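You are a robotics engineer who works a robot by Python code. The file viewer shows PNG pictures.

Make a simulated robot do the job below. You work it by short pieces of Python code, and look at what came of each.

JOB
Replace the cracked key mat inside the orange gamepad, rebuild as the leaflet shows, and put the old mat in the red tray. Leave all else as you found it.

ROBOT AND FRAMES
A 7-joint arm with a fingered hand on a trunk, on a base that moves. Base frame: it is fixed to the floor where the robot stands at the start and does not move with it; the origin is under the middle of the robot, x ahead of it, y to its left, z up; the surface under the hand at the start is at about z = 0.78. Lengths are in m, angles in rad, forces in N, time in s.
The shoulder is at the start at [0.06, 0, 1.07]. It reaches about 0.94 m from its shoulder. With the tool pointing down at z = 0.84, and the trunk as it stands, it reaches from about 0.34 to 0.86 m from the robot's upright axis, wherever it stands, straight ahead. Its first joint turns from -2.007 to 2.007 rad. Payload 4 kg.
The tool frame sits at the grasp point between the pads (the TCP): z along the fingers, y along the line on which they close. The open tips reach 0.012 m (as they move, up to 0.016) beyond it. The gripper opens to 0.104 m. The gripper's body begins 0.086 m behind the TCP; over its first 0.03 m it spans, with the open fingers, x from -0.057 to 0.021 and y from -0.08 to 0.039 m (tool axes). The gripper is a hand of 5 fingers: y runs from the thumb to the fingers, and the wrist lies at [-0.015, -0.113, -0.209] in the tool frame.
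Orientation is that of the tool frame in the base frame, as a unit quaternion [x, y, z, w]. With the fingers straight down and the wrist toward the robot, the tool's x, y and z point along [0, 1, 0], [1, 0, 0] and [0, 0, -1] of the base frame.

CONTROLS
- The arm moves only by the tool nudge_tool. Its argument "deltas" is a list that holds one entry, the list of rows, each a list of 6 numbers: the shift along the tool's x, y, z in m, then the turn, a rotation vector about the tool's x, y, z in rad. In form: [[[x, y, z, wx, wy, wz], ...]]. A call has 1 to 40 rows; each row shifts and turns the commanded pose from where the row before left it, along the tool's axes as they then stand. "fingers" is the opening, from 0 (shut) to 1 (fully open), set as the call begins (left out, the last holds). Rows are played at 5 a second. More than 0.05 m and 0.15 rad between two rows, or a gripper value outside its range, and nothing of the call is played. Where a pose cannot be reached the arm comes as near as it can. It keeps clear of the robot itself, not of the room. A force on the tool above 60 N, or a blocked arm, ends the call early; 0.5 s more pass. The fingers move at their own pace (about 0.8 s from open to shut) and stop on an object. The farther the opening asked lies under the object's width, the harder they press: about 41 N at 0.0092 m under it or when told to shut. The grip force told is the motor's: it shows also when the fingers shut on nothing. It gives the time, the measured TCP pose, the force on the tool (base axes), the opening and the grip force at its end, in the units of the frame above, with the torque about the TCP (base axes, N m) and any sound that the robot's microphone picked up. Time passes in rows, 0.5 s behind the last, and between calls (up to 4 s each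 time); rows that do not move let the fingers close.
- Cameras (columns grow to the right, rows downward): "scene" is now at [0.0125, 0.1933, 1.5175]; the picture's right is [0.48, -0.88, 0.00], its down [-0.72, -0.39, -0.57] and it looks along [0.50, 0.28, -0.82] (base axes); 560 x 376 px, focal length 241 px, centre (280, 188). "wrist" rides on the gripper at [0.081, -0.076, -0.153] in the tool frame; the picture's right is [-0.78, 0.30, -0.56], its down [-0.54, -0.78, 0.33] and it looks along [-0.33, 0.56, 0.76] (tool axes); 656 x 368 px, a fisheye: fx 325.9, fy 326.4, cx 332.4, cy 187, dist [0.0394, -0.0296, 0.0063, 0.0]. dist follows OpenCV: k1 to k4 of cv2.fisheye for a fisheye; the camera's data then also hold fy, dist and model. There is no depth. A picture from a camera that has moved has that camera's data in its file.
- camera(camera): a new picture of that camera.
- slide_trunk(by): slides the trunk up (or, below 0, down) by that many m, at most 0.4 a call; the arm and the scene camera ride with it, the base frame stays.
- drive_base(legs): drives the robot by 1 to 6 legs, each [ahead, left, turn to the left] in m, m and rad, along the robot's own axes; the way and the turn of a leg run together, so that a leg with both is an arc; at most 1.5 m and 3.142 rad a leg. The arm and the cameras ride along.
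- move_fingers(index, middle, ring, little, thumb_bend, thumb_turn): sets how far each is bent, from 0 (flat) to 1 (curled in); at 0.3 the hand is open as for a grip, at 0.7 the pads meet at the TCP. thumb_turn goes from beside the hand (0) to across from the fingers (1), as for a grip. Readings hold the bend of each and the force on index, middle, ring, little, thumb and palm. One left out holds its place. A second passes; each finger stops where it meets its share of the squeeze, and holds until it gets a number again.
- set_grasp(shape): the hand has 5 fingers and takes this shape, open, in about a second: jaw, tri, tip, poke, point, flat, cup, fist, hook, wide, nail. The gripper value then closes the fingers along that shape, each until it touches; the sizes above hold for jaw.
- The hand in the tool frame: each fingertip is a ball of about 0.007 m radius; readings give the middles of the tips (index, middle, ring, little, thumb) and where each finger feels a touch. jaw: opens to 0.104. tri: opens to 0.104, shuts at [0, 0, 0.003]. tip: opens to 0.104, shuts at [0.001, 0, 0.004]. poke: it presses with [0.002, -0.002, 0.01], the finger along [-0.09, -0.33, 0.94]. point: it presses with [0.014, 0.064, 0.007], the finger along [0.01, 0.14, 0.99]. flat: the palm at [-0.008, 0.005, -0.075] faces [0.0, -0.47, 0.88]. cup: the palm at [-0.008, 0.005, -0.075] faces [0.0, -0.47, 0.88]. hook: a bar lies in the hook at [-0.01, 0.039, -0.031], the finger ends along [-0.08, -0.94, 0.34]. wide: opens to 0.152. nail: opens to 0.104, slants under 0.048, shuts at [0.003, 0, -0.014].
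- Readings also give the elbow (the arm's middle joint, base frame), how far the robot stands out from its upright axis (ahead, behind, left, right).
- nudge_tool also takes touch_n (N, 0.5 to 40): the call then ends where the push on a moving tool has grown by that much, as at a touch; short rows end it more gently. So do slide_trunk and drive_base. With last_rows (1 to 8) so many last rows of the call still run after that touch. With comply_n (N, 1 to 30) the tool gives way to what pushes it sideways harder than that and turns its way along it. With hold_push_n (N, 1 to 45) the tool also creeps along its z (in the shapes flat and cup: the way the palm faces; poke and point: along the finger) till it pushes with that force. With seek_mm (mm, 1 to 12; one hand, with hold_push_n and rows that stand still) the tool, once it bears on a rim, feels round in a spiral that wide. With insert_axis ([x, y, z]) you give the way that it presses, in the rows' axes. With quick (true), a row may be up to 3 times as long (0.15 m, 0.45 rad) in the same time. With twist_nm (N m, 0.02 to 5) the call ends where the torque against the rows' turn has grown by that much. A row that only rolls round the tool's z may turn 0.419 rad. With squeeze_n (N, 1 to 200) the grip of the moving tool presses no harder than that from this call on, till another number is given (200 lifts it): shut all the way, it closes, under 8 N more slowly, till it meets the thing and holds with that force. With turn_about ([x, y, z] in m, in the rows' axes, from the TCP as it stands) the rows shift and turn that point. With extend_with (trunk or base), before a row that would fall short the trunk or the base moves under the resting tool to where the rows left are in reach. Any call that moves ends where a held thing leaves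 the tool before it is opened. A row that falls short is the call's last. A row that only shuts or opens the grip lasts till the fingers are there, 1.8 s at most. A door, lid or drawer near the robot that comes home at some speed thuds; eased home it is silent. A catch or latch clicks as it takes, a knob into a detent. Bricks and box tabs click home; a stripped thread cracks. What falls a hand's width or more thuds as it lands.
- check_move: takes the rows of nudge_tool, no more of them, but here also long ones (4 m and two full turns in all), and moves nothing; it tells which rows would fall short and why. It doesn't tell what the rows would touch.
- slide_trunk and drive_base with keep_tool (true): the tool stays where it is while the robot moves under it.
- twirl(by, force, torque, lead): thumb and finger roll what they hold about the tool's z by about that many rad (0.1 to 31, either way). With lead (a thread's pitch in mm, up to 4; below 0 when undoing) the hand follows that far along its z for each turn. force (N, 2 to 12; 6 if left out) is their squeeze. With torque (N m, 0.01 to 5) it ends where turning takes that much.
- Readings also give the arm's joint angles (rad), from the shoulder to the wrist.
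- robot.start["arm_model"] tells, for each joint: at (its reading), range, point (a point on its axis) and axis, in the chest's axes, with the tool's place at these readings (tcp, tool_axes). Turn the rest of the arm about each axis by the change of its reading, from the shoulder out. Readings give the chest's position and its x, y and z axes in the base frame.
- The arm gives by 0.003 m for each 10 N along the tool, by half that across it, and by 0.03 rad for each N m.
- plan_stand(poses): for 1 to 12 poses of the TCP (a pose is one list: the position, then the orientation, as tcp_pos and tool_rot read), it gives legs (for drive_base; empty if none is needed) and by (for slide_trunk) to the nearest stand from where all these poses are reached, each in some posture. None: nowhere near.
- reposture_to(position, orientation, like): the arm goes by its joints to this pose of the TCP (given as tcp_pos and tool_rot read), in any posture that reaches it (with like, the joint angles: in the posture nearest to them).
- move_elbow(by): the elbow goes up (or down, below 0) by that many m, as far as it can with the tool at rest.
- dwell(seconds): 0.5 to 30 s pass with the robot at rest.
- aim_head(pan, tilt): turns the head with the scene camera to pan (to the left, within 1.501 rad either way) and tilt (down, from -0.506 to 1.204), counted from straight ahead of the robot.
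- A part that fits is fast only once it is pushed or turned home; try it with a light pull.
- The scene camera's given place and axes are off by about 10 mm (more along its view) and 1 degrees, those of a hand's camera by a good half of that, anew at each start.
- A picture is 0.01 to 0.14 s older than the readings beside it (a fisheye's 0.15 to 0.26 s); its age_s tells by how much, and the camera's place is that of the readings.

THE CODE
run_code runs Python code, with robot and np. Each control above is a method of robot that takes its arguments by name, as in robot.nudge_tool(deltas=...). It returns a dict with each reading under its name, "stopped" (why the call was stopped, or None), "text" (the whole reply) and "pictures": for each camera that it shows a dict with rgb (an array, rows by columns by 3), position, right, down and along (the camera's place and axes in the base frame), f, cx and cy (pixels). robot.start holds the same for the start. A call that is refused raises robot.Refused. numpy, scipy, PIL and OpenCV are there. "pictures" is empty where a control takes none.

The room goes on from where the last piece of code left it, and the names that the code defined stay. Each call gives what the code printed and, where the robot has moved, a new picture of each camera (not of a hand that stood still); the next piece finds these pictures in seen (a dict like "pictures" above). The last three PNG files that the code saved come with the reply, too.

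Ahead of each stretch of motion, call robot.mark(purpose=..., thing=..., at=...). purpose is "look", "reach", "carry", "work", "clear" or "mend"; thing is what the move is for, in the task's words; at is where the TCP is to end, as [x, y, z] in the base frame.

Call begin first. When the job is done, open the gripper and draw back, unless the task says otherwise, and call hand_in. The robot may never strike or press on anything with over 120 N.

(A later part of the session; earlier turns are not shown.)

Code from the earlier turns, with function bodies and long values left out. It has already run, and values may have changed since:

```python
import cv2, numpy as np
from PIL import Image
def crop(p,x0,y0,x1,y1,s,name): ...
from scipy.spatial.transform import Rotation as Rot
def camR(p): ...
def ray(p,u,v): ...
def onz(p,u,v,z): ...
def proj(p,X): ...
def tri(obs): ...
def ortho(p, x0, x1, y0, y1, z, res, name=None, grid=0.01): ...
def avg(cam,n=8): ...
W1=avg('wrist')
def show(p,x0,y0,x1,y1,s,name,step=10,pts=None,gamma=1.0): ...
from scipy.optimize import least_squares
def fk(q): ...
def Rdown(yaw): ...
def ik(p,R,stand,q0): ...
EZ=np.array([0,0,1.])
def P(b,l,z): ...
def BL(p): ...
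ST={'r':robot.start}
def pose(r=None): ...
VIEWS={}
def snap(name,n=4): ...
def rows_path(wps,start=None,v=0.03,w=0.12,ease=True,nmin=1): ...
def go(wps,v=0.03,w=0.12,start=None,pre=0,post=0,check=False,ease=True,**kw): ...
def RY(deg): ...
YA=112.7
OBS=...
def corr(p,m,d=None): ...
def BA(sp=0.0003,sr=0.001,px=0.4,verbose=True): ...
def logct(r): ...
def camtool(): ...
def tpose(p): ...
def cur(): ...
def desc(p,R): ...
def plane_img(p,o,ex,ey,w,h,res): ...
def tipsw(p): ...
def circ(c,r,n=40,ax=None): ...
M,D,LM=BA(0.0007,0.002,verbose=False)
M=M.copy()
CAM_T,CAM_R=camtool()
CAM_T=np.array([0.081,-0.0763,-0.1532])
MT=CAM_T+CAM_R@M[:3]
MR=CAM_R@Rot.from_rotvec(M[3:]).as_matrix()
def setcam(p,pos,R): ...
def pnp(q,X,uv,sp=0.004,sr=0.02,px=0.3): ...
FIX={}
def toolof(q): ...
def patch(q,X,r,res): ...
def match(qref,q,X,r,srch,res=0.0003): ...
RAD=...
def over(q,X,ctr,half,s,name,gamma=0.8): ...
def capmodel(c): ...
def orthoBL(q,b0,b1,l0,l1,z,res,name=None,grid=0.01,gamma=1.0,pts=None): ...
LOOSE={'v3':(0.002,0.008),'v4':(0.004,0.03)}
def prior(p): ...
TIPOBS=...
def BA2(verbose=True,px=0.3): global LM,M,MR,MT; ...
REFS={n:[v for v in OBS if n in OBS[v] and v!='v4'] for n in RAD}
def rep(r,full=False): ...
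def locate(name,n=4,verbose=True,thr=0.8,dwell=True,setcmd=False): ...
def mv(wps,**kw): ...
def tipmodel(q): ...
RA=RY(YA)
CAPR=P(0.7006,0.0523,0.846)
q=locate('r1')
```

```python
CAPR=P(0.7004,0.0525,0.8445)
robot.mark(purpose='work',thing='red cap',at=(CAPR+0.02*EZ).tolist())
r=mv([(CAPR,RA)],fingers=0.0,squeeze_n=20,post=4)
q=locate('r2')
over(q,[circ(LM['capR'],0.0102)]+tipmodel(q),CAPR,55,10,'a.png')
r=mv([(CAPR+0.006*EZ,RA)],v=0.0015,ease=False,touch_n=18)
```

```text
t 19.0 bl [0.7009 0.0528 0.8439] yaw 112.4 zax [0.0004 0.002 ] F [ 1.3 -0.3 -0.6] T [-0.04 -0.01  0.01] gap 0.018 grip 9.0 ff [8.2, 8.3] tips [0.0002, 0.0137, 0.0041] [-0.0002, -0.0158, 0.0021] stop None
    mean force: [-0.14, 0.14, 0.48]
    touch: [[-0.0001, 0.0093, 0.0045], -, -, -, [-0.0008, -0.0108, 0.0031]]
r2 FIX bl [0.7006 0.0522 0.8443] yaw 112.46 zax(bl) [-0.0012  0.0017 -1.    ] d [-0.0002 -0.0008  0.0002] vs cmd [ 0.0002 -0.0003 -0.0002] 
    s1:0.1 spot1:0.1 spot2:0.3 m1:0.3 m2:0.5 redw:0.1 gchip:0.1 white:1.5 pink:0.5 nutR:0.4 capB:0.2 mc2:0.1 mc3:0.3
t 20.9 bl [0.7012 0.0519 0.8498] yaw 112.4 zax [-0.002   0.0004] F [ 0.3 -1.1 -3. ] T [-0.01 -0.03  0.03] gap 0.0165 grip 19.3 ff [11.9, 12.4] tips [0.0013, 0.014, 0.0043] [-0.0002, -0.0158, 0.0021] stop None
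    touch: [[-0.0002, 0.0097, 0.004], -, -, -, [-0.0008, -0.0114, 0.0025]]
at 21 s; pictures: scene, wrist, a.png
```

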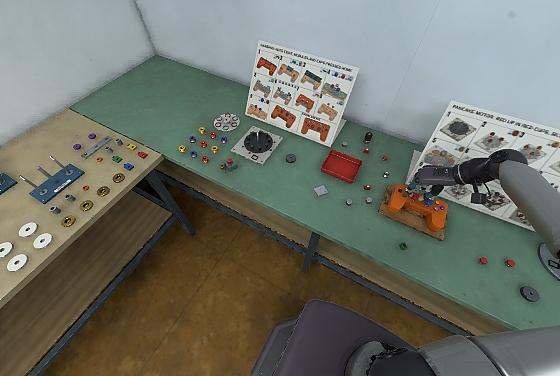

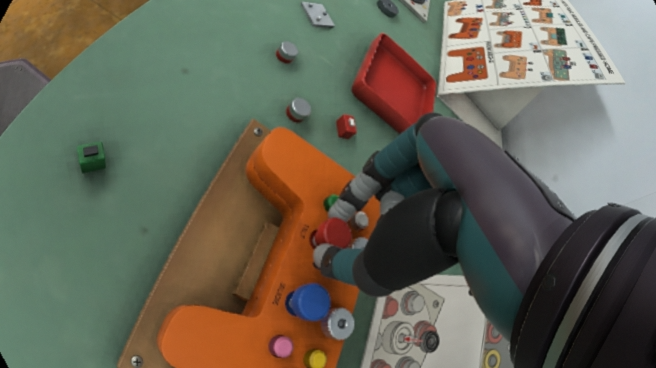

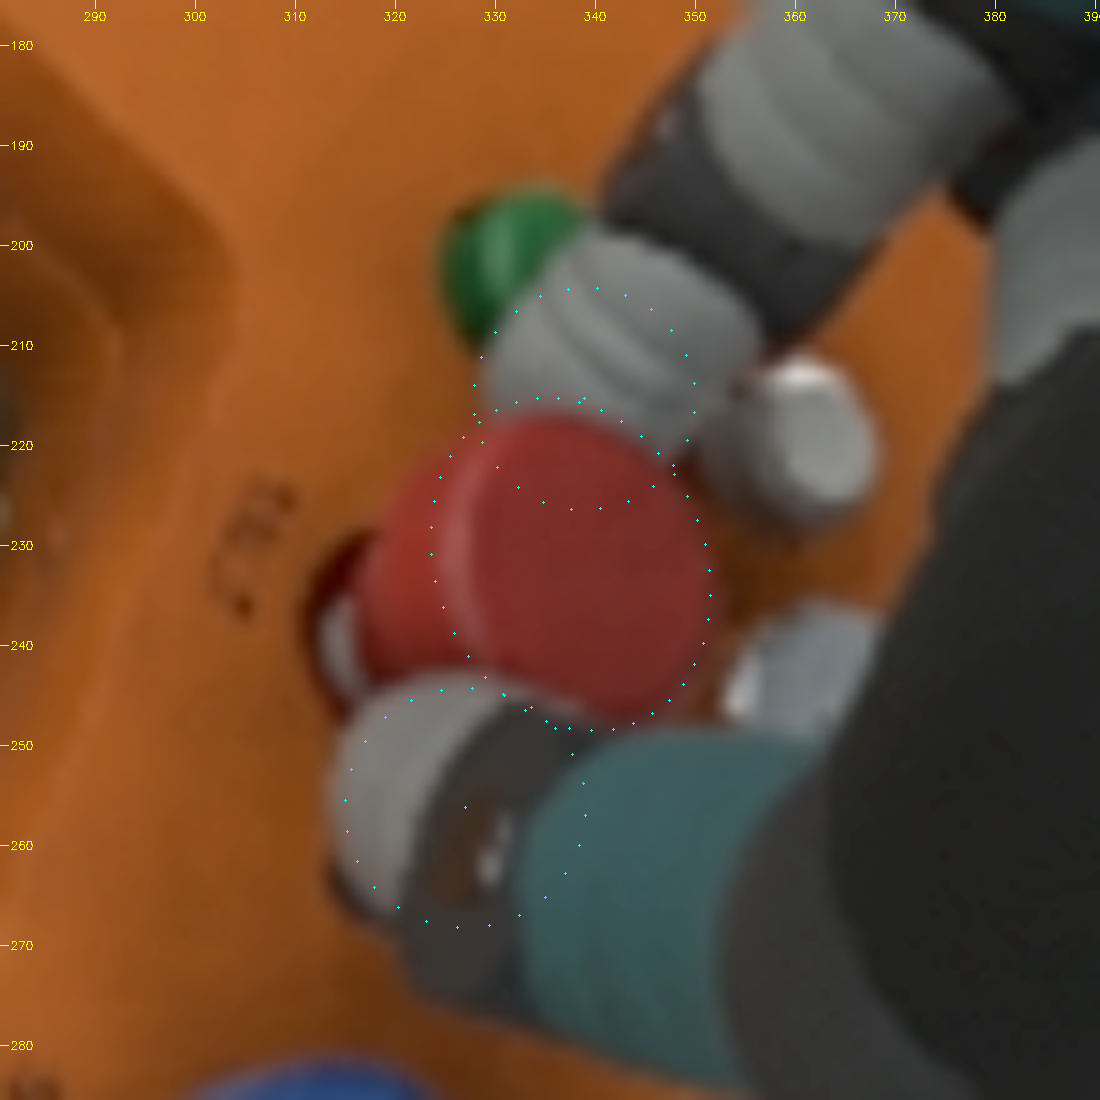

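```python
for k in ('capR',): RAD.pop(k)
r=mv([(CAPR+0.014*EZ,RA),(CAPR+0.028*EZ,RA)],v=[0.004,0.007],touch_n=15)
q=locate('r3')
over(q,[circ(LM['capR']+0.028*EZ,0.0102)],CAPR+0.012*EZ,55,10,'a.png')
```

```text
t 22.7 bl [0.7013 0.0518 0.8738] yaw 113.0 zax [ 0.0055 -0.0031] F [ 0.1 -0.4 -3.3] T [ 0.12 -0.03 -0.02] gap 0.0153 grip 20.4 ff [16.7, 16.5] tips [-0.0005, 0.0127, 0.0042] [0.0036, -0.0162, 0.0033] stop None
    touch: [[-0.0002, 0.0103, 0.004], -, -, -, [0.0017, -0.0107, 0.0037]]
    heard: pop
r3 FIX bl [0.7006 0.0515 0.8724] yaw 112.90 zax(bl) [ 0.0034 -0.0034 -1.    ] d [-0.0003  0.0001 -0.0005] vs cmd [ 0.0002 -0.001  -0.0001] 
    s1:0.1 s2:0.2 spot1:0.1 spot2:0.2 m1:0.9 m2:0.2 redw:0.2 gchip:0.2 mc1:0.1 mc2:0.1 mc3:0.3 mc4:0.3
at 23 s; pictures: scene, wrist, a.png
```

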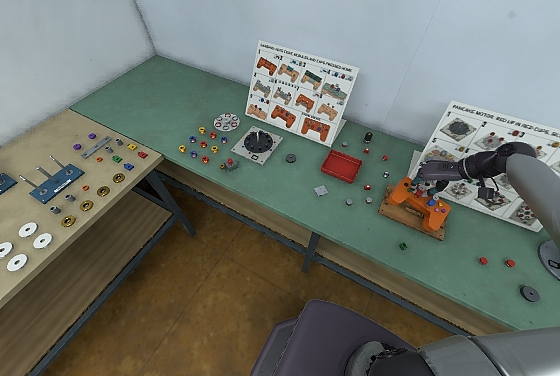

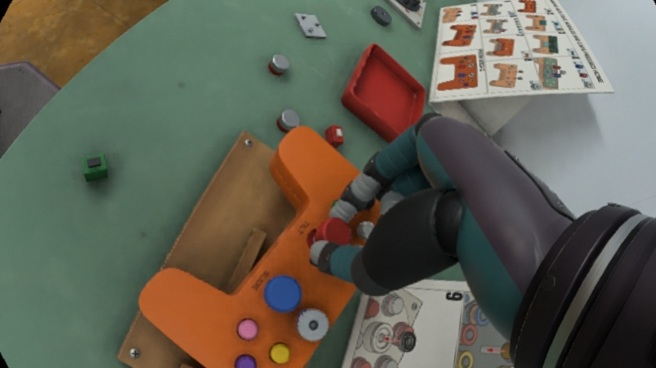

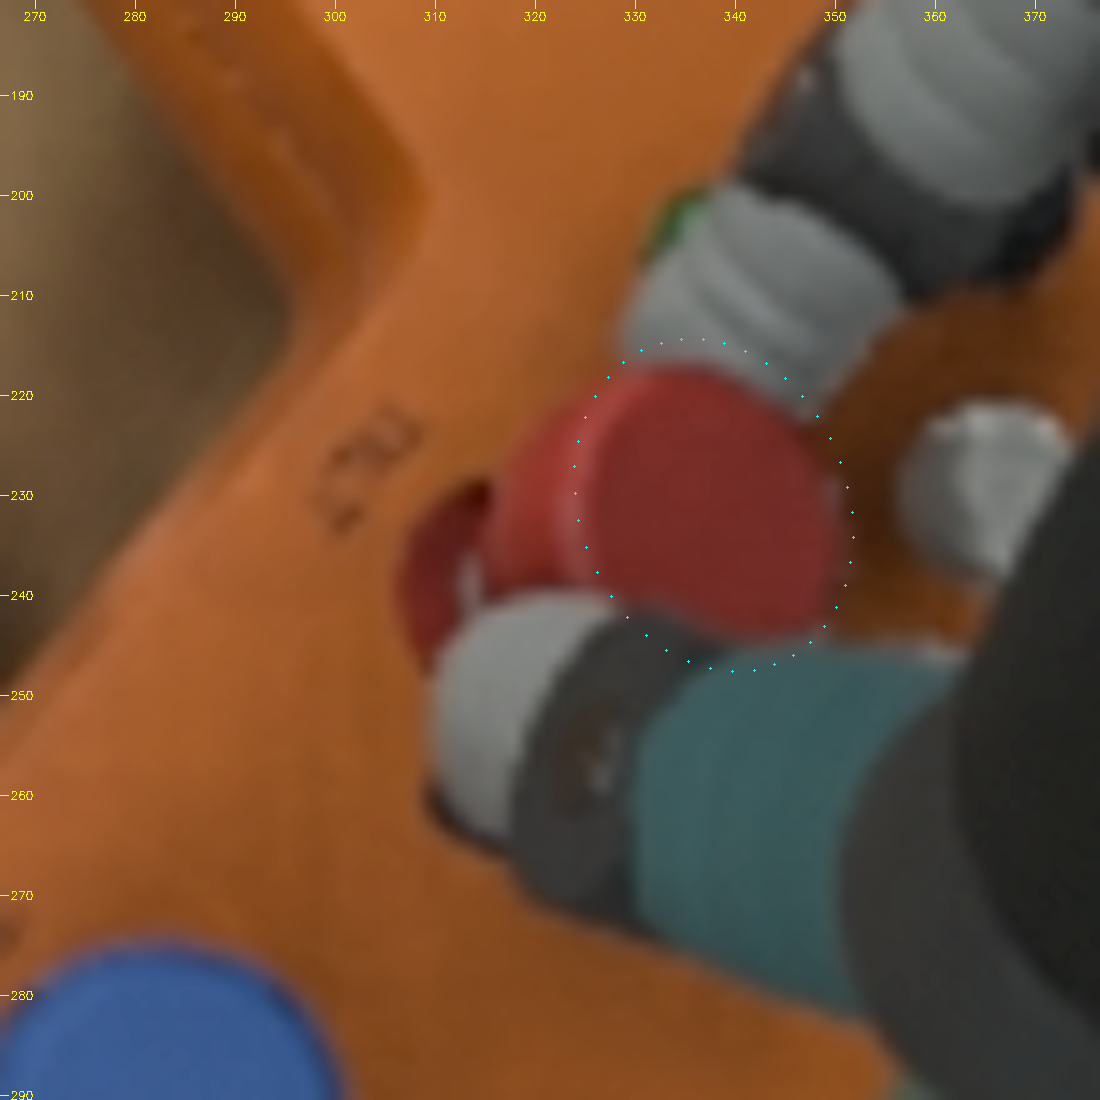

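```python
show(q,110,110,400,368,4.6,'a.png',10)
S4=avg('scene',6);show(S4,370,160,470,250,10,'b.png',10)
print(ST['r']['text'])
```

```text
time: 23.2
tcp_pos: [0.6271, 0.3183, 0.8737]
tool_rot: [-0.199, 0.98, -0.001, 0.003]
wrist_force: [0.6, 0.6, -3.6]
mean force: [-0.27, -0.22, -3.41]
wrist_torque: [0.05, 0.03, 0.05]
finger_gap: 0.0153
grip_force: 20.0
shape: tip
bend: [0.65, 1.0, 1.0, 1.0, 0.63, 1.0]
finger forces: [16.9, 0.0, 0.0, 0.0, 16.7, 0.1]
fingertips: [[-0.0005, 0.0127, 0.0042], [-0.0082, -0.0023, -0.0583], [-0.0253, -0.0043, -0.066], [-0.0368, -0.0043, -0.0702], [0.0027, -0.0163, 0.0027]]
touch: [[-0.0002, 0.0099, 0.0047], -, -, -, [0.0025, -0.0114, 0.0023]]
joint angles: [0.803, 1.381, 1.342, 1.258, -0.688, 1.203, -1.337]
elbow: [0.4436, -0.0311, 1.1348]
trunk travel left (down, up): [-0.65, 0.34]
robot x, y, heading: [0.0703, 0.0859, 0.392]
stands out: [0.665, 0.276, 0.276, 0.325]
chest position: [0.0745, 0.0847, 1.0711]
chest axes: [[0.9242, 0.382, -0.0021], [-0.382, 0.9242, 0.0002], [0.0021, 0.0006, 1.0]]
head pan, tilt: [0.501, 0.956]
at 23 s; pictures: a.png, b.png
```

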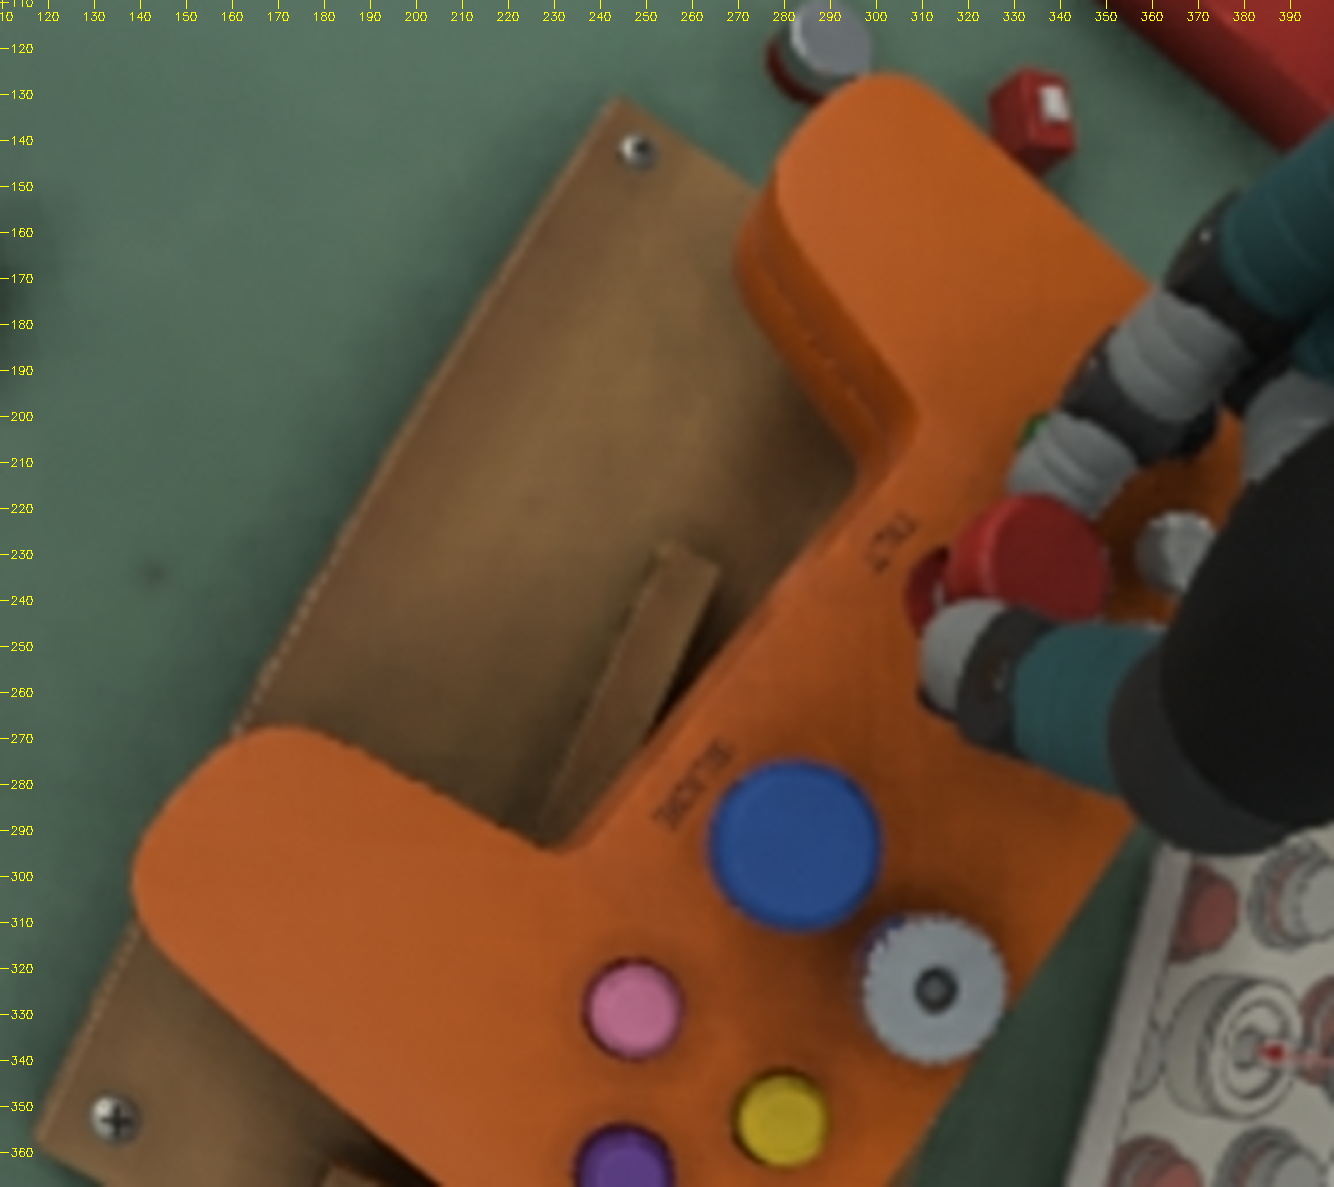

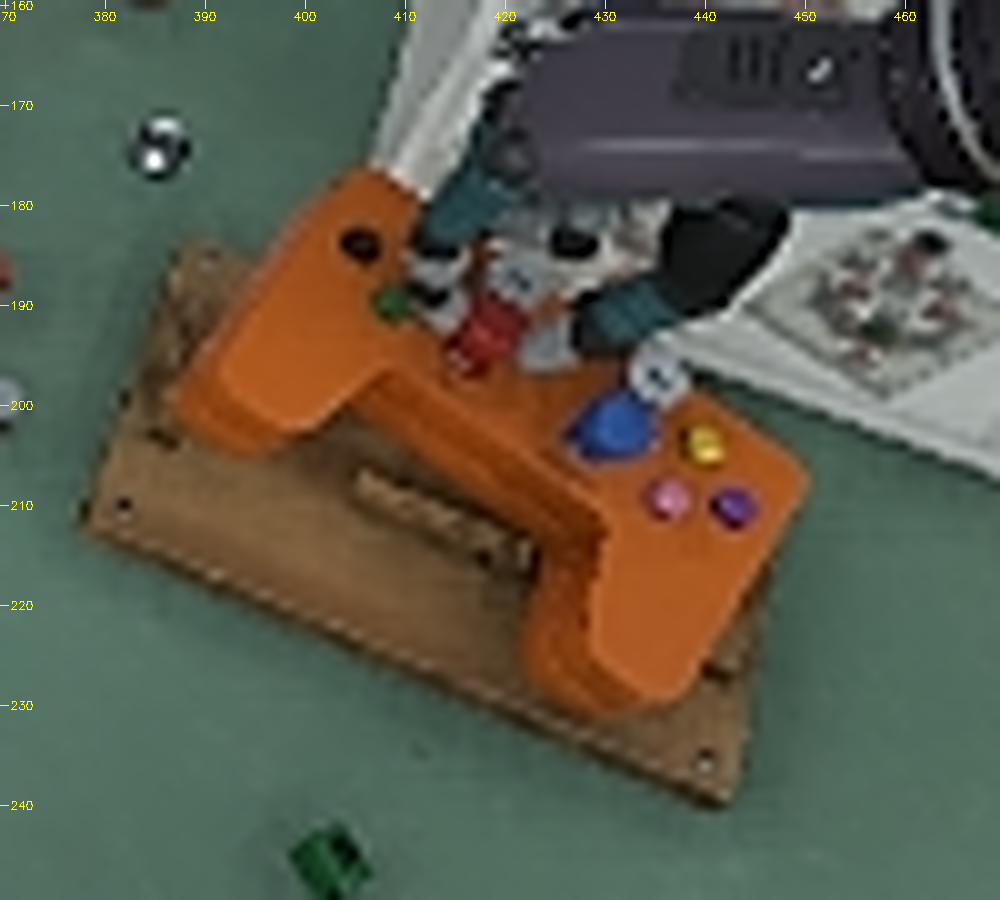

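```python
LM0={k:v.copy() for k,v in LM.items()}
# shell outline at its home, from the earlier views
ZT=0.8255
ims=[orthoBL(FIX[v],0.62,0.76,-0.08,0.14,ZT,0.0002,None,0.01) for v in ('v4c','start')]
Image.fromarray(np.vstack(ims)).save('a.png')
o=dict(pink=(247.6,328.6),yellow=(280,352.8),nutR=(313,324.5),capB=(282.8,293.3),white=(368.5,229),purple=(245.6,364.2))
def padpose(q,o,x0=np.zeros(6)):
    C=LM0['capR'];X=np.array([LM0[k] for k in o]);uv=np.array(list(o.values()))
    f=lambda d:(proj(q,C+d[:3]+(X-C)@Rot.from_rotvec(d[3:]).as_matrix().T)-uv).ravel()
    s=least_squares(f,x0,x_scale=0.001);print('shift',BL(s.x[:3]),'rot(b,l,z) deg',np.degrees(BL(s.x[3:])),'res',s.fun.round(1));return s.x
d=padpose(q,o,np.r_[0,0,0.028,0,0,-0.2])
Rp=Rot.from_rotvec(d[3:]).as_matrix()
for nm,x in dict(Rhandle=P(0.645,-0.035,0.792),Lhandle=P(0.645,0.095,0.792),RB=P(0.74,-0.05,0.792),LB=P(0.74,0.11,0.792)).items(): print(nm,BL(LM0['capR']+d[:3]+Rp@(x-LM0['capR'])))
```

```text
shift [-0.0052 -0.0037  0.0244] rot(b,l,z) deg [ 10.2057 -12.5193 -13.3914] res [-0.1 -0.  -0.6  0.2 -0.3 -0.3  0.3 -0.   0.1 -0.   0.5  0.2]
Rhandle [ 0.6369 -0.0132  0.7904]
Lhandle [0.6641 0.1113 0.8163]
RB [ 0.724  -0.0511  0.8057]
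LB [0.7575 0.1021 0.8376]
at 23 s; pictures: a.png
```

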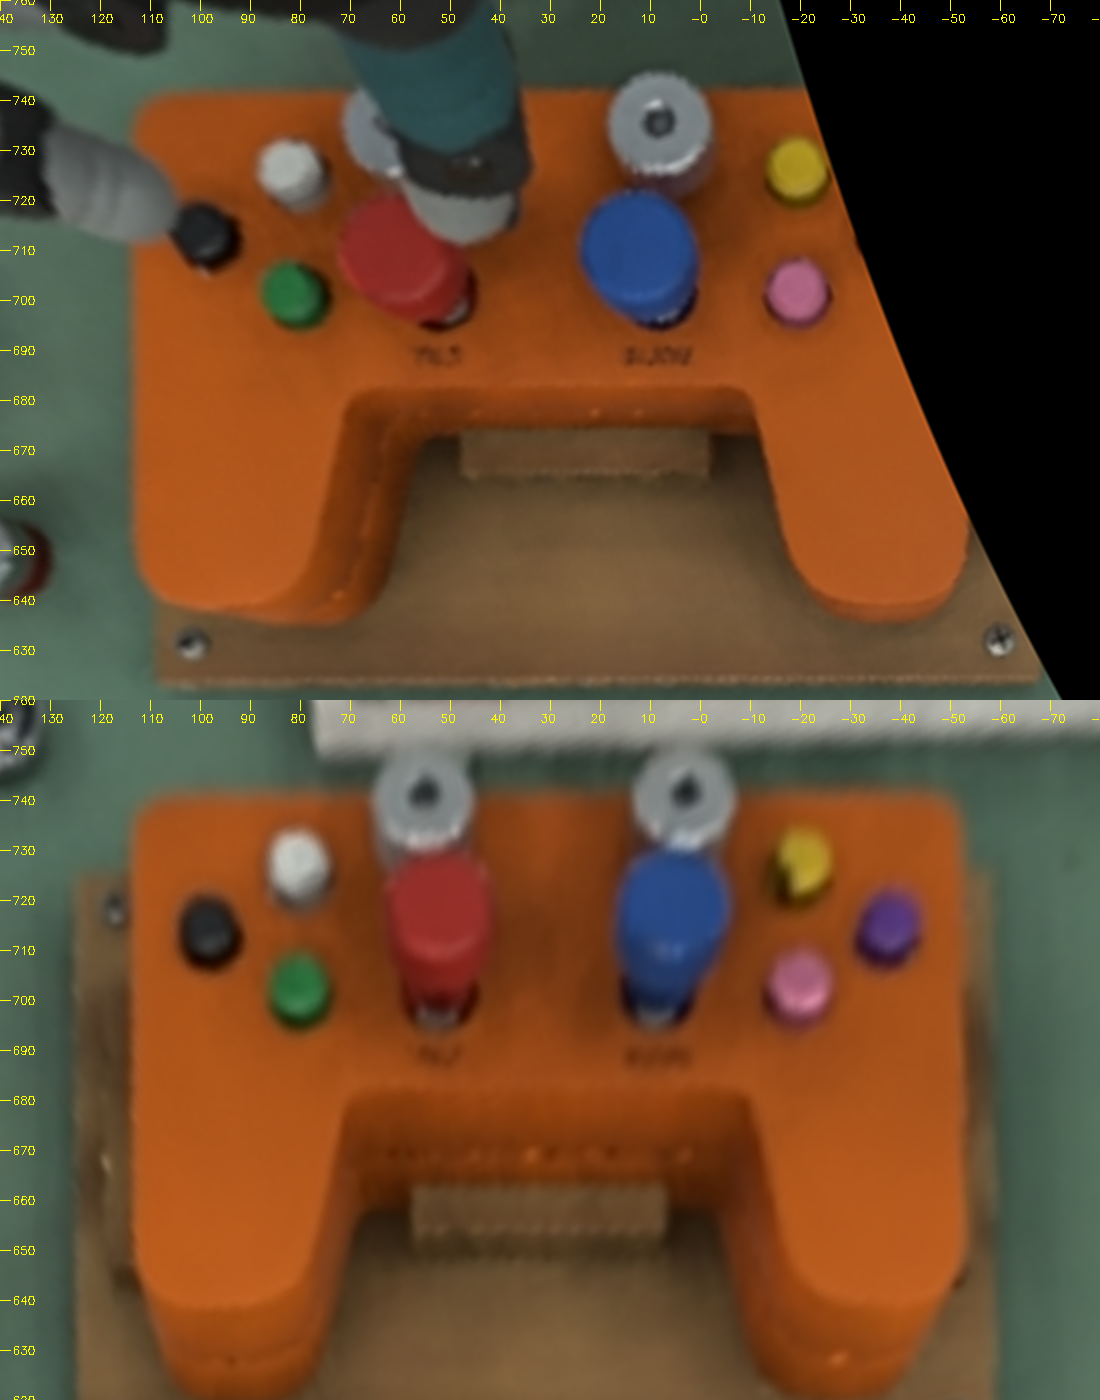

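```python
PADK=('black','white','green','pink','yellow','purple','nutL','nutR','capB')
PADRAD={k:RAD.pop(k) for k in PADK}
def padtrack(q,d,keys=('pink','yellow','purple','nutR','capB','white','green','black'),srch=0.008):
    C=LM0['capR']
    for sr in (srch,0.002):
        Rp=Rot.from_rotvec(d[3:]).as_matrix()
        qq=setcam(q,C+Rp.T@(q['position']-C-d[:3]),Rp.T@camR(q));o={}
        for k in keys:
            X=LM0[k];dd=(qq['position']-X)/np.linalg.norm(qq['position']-X)
            v=max(REFS[k],key=lambda v:dd@(FIX[v]['position']-X)/np.linalg.norm(FIX[v]['position']-X))
            Y,c=match(FIX[v],qq,X,PADRAD[k],sr)
            if Y is not None and c>0.7:o[k]=proj(qq,Y)
        print(list(o));d=padpose(q,o,d)
    return d
robot.mark(purpose='mend',thing='orange gamepad',at=CAPR.tolist())
r=mv([(CAPR+0.028*EZ,RY(YA+11))],w=0.035,touch_n=8)
q=locate('r4')
show(q,110,110,400,368,4.6,'a.png',10)
S4=avg('scene',6);show(S4,370,160,470,250,10,'b.png',10)
```

```text
t 25.3 bl [0.7016 0.053  0.8726] yaw 123.7 zax [-0.002   0.0002] F [-0.2 -0.5 -3.8] T [0.04 0.05 0.02] gap 0.0147 grip 20.0 ff [18.2, 18.5] tips [0.0009, 0.014, 0.0041] [-0.0007, -0.0147, 0.0029] stop None
    touch: [[0.0004, 0.0103, 0.0044], -, -, -, [-0.0016, -0.0112, 0.0012]]
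r4 FIX bl [0.7012 0.0529 0.8724] yaw 123.56 zax(bl) [-0.0019  0.0013 -1.    ] d [-0.0003 -0.0008 -0.0001] vs cmd [ 0.0008  0.0004 -0.0001] 
    s1:0.1 spot1:0.1 spot2:0.3 m2:0.8 redw:0.1 gchip:0.2 mc1:0.2 mc2:0.2 mc3:0.2 mc4:0.3
at 26 s; pictures: scene, wrist, a.png, b.png
```

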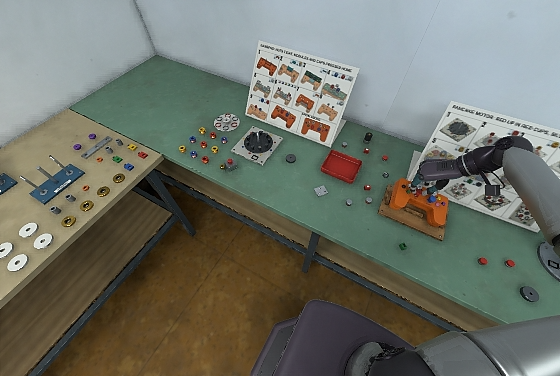

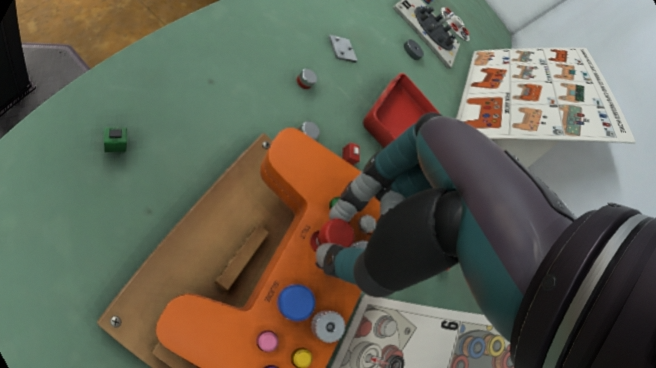

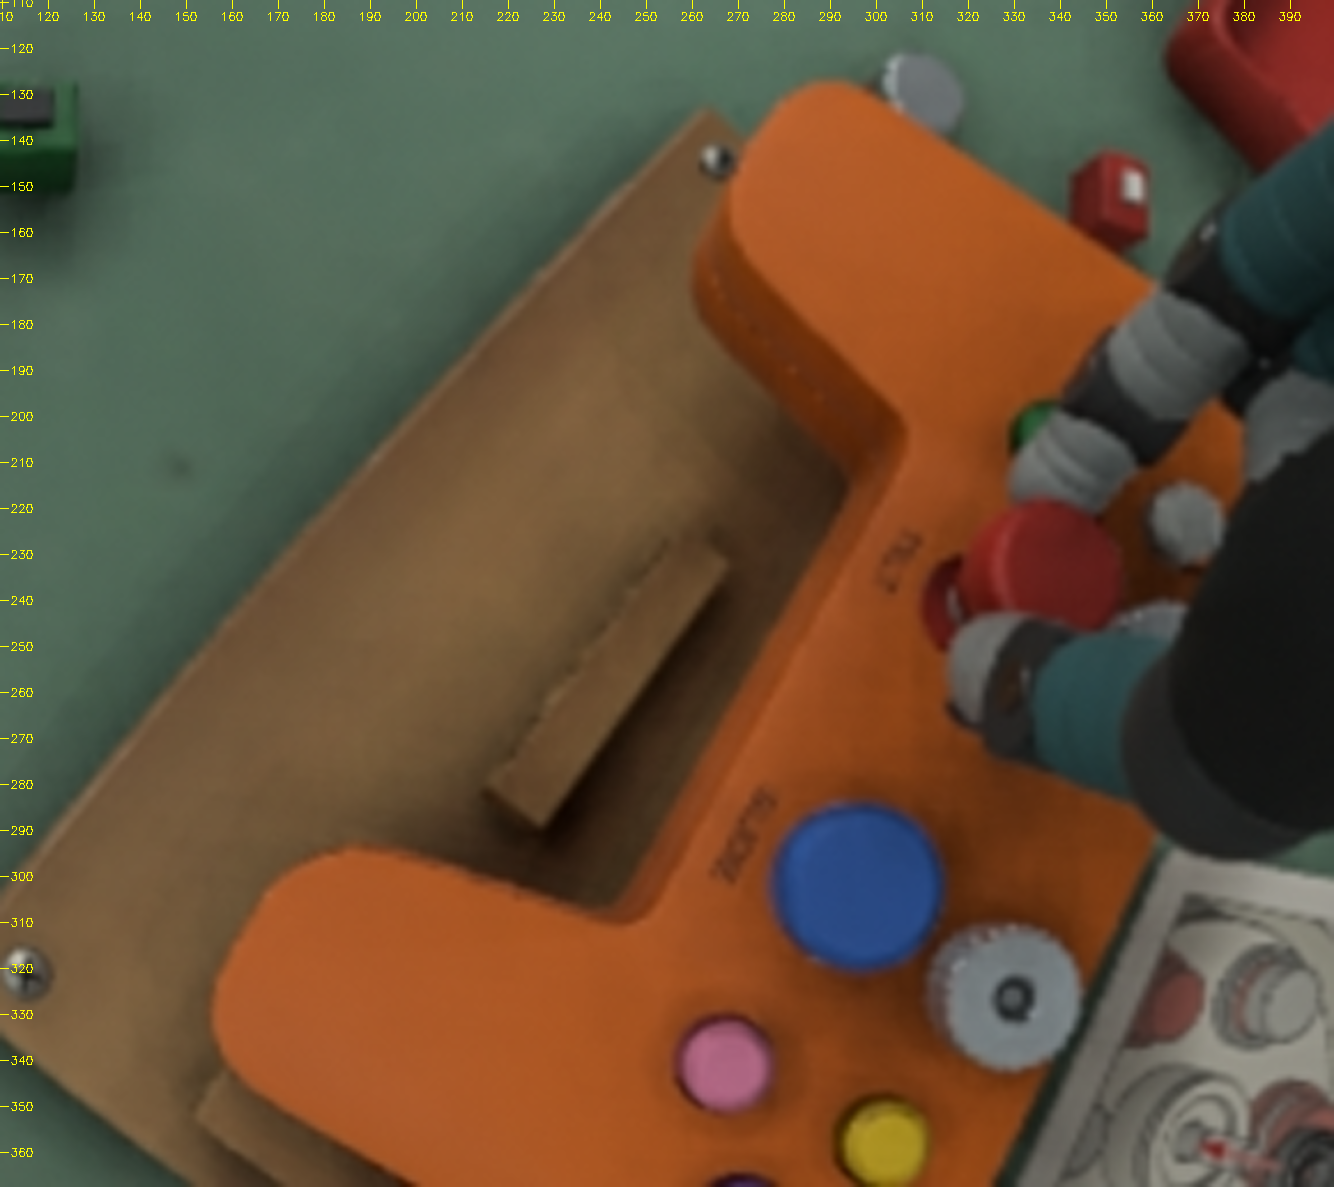

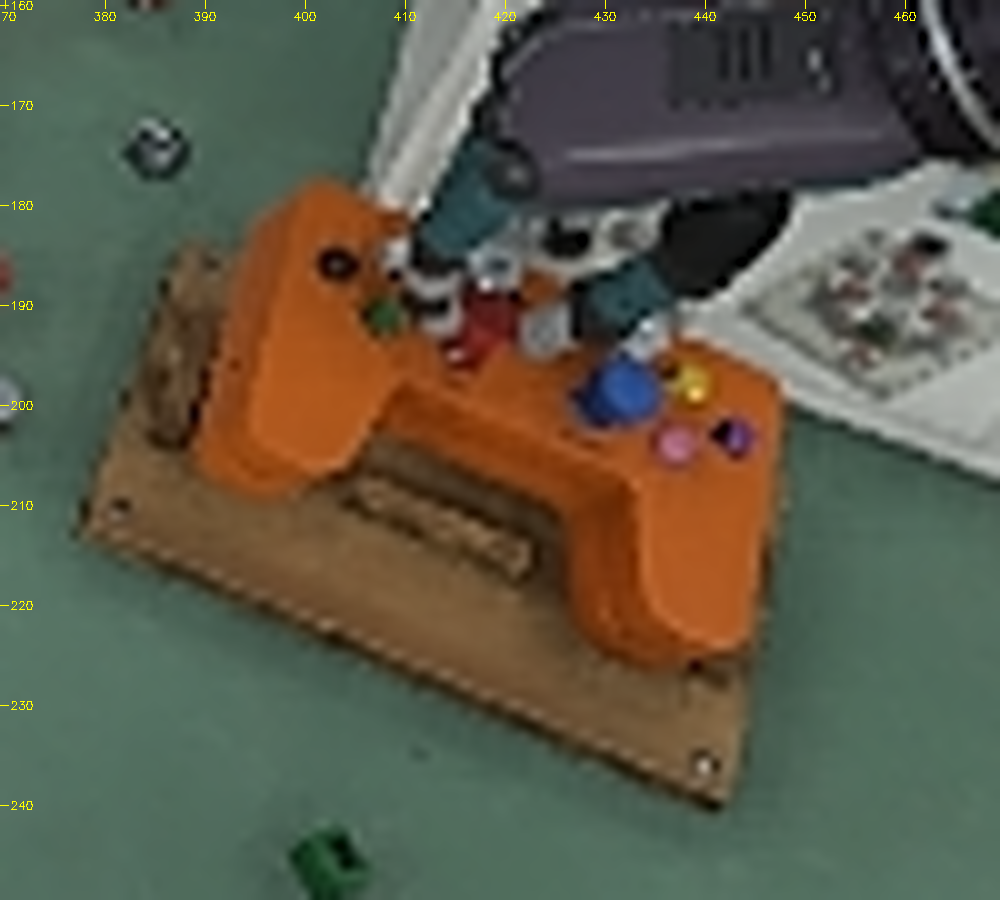

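```python
o=dict(pink=(267.3,340.5),yellow=(302,358),nutR=(330,326.6),capB=(297.2,302),white=(369,222.3))
d=padpose(q,o,d)
def corners(d):
    Rp=Rot.from_rotvec(d[3:]).as_matrix()
    for nm,x in dict(Rhandle=P(0.645,-0.035,0.792),Lhandle=P(0.645,0.095,0.792),RB=P(0.7415,-0.053,0.792),LB=P(0.7415,0.1135,0.792),RS=P(0.67,-0.053,0.792),FR=P(0.682,0.005,0.792),FL=P(0.682,0.055,0.792)).items():
        y=LM0['capR']+d[:3]+Rp@(x-LM0['capR']);print('  ',nm,BL(y),'off',(BL(y-x)*1000).round(1))
for i in range(3):
    q=locate('r5',verbose=False);d=padtrack(q,d);print(ST['r']['wrist_force'],ST['r']['fingertips'][0],ST['r']['fingertips'][4])
corners(d)
```

```text
shift [-0.0014 -0.0032  0.0249] rot(b,l,z) deg [ 11.85   -10.8862   6.5734] res [ 0.1  0.  -0.1  0.2 -0.1 -0.4  0.   0.1  0.1  0. ]
['pink', 'nutR', 'capB', 'white']
shift [-0.0013 -0.0029  0.0249] rot(b,l,z) deg [10.1072 -9.7024  5.8107] res [-0.1  0.2 -0.1 -0.4  0.   0.1  0.1  0.1]
['pink', 'nutR', 'capB', 'white']
shift [-0.0013 -0.0029  0.025 ] rot(b,l,z) deg [10.1342 -9.6594  5.8143] res [-0.1  0.2 -0.  -0.4  0.   0.1  0.1  0.1]
[-0.2, -0.4, -3.0] [0.0009, 0.014, 0.0041] [-0.0007, -0.0147, 0.0029]
['pink', 'nutR', 'capB', 'white']
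shift [-0.0013 -0.0029  0.025 ] rot(b,l,z) deg [10.192  -9.634   5.8409] res [-0.1  0.2 -0.  -0.4  0.   0.1  0.1  0.1]
['pink', 'nutR', 'capB', 'white']
shift [-0.0013 -0.0029  0.025 ] rot(b,l,z) deg [10.1851 -9.6566  5.8366] res [-0.1  0.2 -0.  -0.4  0.   0.1  0.1  0.1]
[0.4, 0.3, -2.8] [0.0009, 0.014, 0.0041] [-0.0007, -0.0147, 0.0029]
['pink', 'nutR', 'capB', 'white']
shift [-0.0013 -0.0029  0.025 ] rot(b,l,z) deg [10.1583 -9.7168  5.812 ] res [-0.1  0.2 -0.  -0.4  0.   0.1  0.1  0.1]
['pink', 'nutR', 'capB', 'white']
shift [-0.0013 -0.0029  0.025 ] rot(b,l,z) deg [10.1678 -9.6942  5.8159] res [-0.1  0.2 -0.  -0.4  0.   0.1  0.1  0.1]
[0.2, -0.1, -2.9] [0.0009, 0.014, 0.0041] [-0.0007, -0.0147, 0.0029]
   Rhandle [ 0.6633 -0.031   0.7943] off [18.3  4.   2.3]
   Lhandle [0.6483 0.0963 0.816 ] off [ 3.3  1.3 24. ]
   RB [ 0.76   -0.0403  0.8083] off [18.5 12.7 16.3]
   LB [0.7408 0.1227 0.836 ] off [-0.7  9.2 44. ]
   RS [ 0.6899 -0.0464  0.7957] off [19.9  6.6  3.7]
   FR [0.695  0.0114 0.8075] off [13.   6.4 15.5]
   FL [0.6892 0.0603 0.8158] off [ 7.2  5.3 23.8]
at 28 s; pictures: scene, wrist
```

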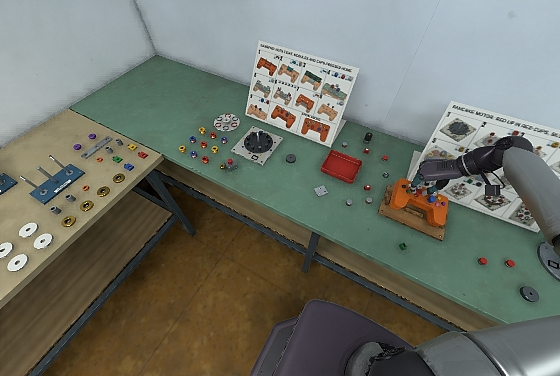

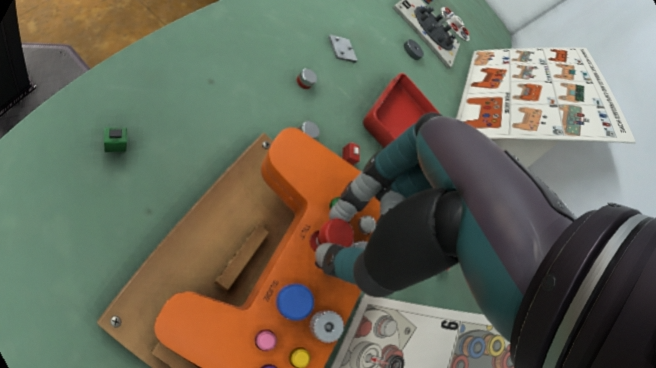

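```python
r=mv([(CAPR+0.028*EZ+P(-0.009,-0.0075,0),RY(YA+6.5))],v=0.002,w=0.015,touch_n=8)
q=locate('r6');d[:3]+=P(-0.009,-0.0075,0);d[5]=0.01
d=padtrack(q,d);corners(d)
show(q,90,110,400,368,4.2,'a.png',10)
```

```text
t 29.6 bl [0.6932 0.0459 0.8717] yaw 119.5 zax [0. 0.] F [ 0.9  0.4 -3.3] T [0.02 0.   0.  ] gap 0.0148 grip 19.8 ff [17.6, 17.5] tips [0.0011, 0.0136, 0.0037] [0.0009, -0.0159, 0.003] stop None
    touch: [[0.0005, 0.01, 0.0047], -, -, -, [0.0004, -0.0111, 0.0017]]
r6 FIX bl [0.692  0.045  0.8724] yaw 119.28 zax(bl) [-0.0019  0.0013 -1.    ] d [-0.0004 -0.0005 -0.    ] vs cmd [ 0.0006  0.     -0.0001] 
    s2:0.3 spot1:0.2 spot2:0.0 m2:0.3 redw:0.2 gchip:0.1 mc1:0.1 mc2:0.3 mc3:0.3 mc4:0.4
['pink', 'nutR', 'capB', 'white']
shift [-0.0119 -0.0107  0.0257] rot(b,l,z) deg [ 9.7404 -8.836  -0.8178] res [-0.1  0.2 -0.1 -0.4  0.1  0.1  0.1  0.1]
['pink', 'nutR', 'capB', 'white']
shift [-0.0119 -0.0107  0.0258] rot(b,l,z) deg [ 9.7677 -8.7607 -0.7977] res [-0.1  0.2 -0.1 -0.4  0.1  0.1  0.1  0.1]
   Rhandle [ 0.6419 -0.0339  0.796 ] off [-3.1  1.1  4. ]
   Lhandle [0.642  0.0942 0.8181] off [-3.  -0.8 26.1]
   RB [ 0.7373 -0.0542  0.8074] off [-4.2 -1.2 15.4]
   LB [0.7374 0.1098 0.8358] off [-4.1 -3.7 43.8]
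   RS [ 0.6666 -0.0523  0.7967] off [-3.4  0.7  4.7]
   FR [0.6785 0.0045 0.8084] off [-3.5 -0.5 16.4]
   FL [0.6785 0.0538 0.8169] off [-3.5 -1.2 24.9]
at 30 s; pictures: scene, wrist, a.png
```

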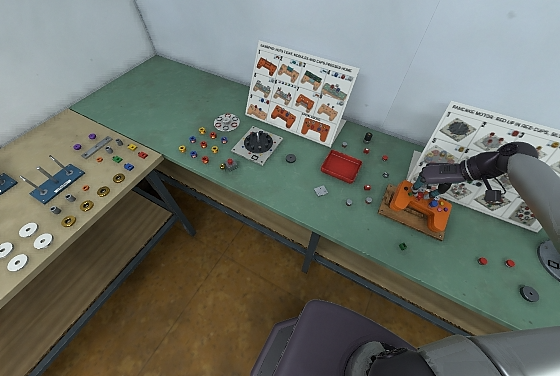

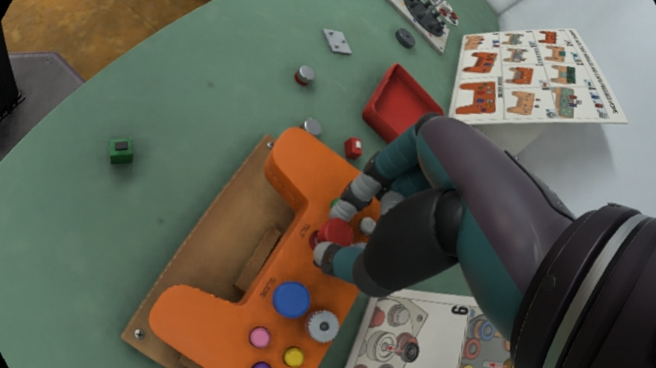

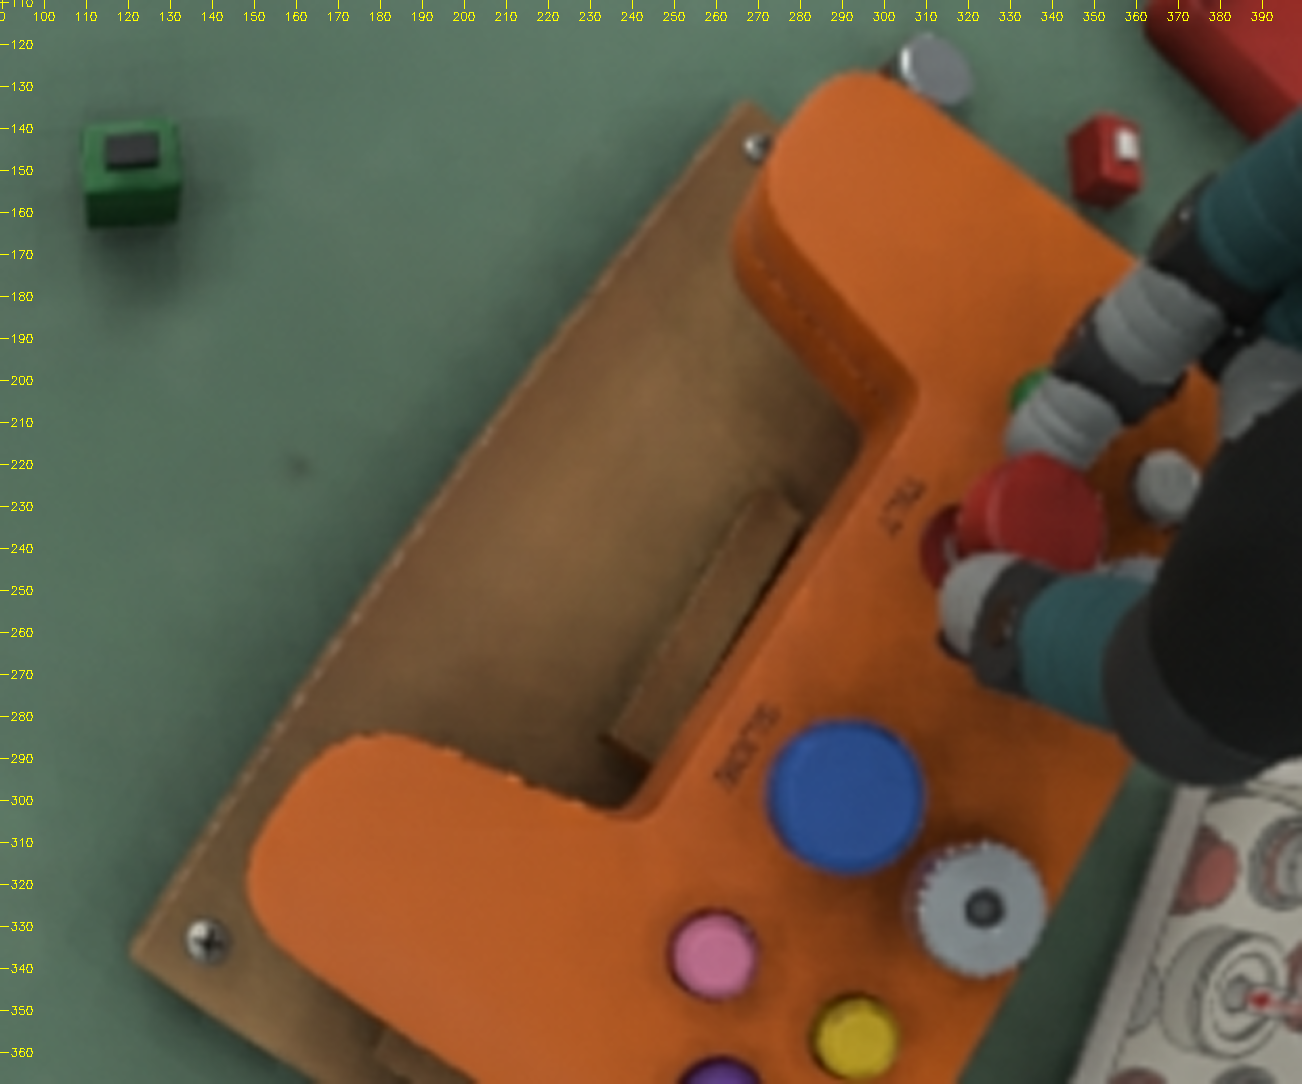

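```python
r=mv([(CAPR+P(-0.0058,-0.007,0.0275),RY(YA+6.5)),(CAPR+P(-0.0026,-0.0035,0.015),RY(YA+6))],v=0.002,w=0.015,touch_n=4)
q=locate('r7');d[:3]=P(-0.0045,-0.0055,0.013);d[3:]*=0.55
d=padtrack(q,d);corners(d)
show(q,90,110,400,368,4.2,'a.png',10)
```

```text
t 32.5 bl [0.6996 0.0485 0.8599] yaw 118.9 zax [-0.0026 -0.0037] F [-0.5 -0.2 -2.1] T [0.02 0.02 0.01] gap 0.0157 grip 20.3 ff [18.6, 18.3] tips [0.0011, 0.0136, 0.0037] [0.0002, -0.0147, 0.0023] stop None
    touch: [[-0.0002, 0.0104, 0.0036], -, -, -, [-0.0006, -0.0102, 0.0023]]
r7 FIX bl [0.6986 0.0488 0.8597] yaw 118.84 zax(bl) [-0.0019 -0.0036 -1.    ] d [-0.0006 -0.0005  0.0004] vs cmd [ 0.0008 -0.0002  0.0002] 
    s1:0.1 spot1:0.1 spot2:0.1 m1:0.2 m2:0.1 redw:0.2 gchip:0.0 mc1:0.1 mc2:0.1 mc3:0.3 mc4:0.2
['pink', 'nutR', 'capB', 'white']
shift [-0.0039 -0.0058  0.0137] rot(b,l,z) deg [ 5.3702 -3.6936  0.036 ] res [-0.1  0.2 -0.  -0.4  0.1  0.1  0.1  0.1]
['pink', 'nutR', 'capB', 'white']
shift [-0.0039 -0.0058  0.0137] rot(b,l,z) deg [ 5.3923 -3.7824  0.0529] res [-0.1  0.2 -0.  -0.4  0.1  0.1  0.1  0.1]
   Rhandle [ 0.6451 -0.0353  0.7942] off [ 0.1 -0.3  2.2]
   Lhandle [0.6446 0.0941 0.8064] off [-0.4 -0.9 14.4]
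   RB [ 0.7415 -0.0534  0.7989] off [-0.  -0.4  6.9]
   LB [0.7408 0.1123 0.8145] off [-0.7 -1.2 22.5]
   RS [ 0.6701 -0.0533  0.7941] off [ 0.1 -0.3  2.1]
   FR [0.6819 0.0045 0.8004] off [-0.1 -0.5  8.4]
   FL [0.6817 0.0542 0.8051] off [-0.3 -0.8 13.1]
at 33 s; pictures: scene, wrist, a.png
```

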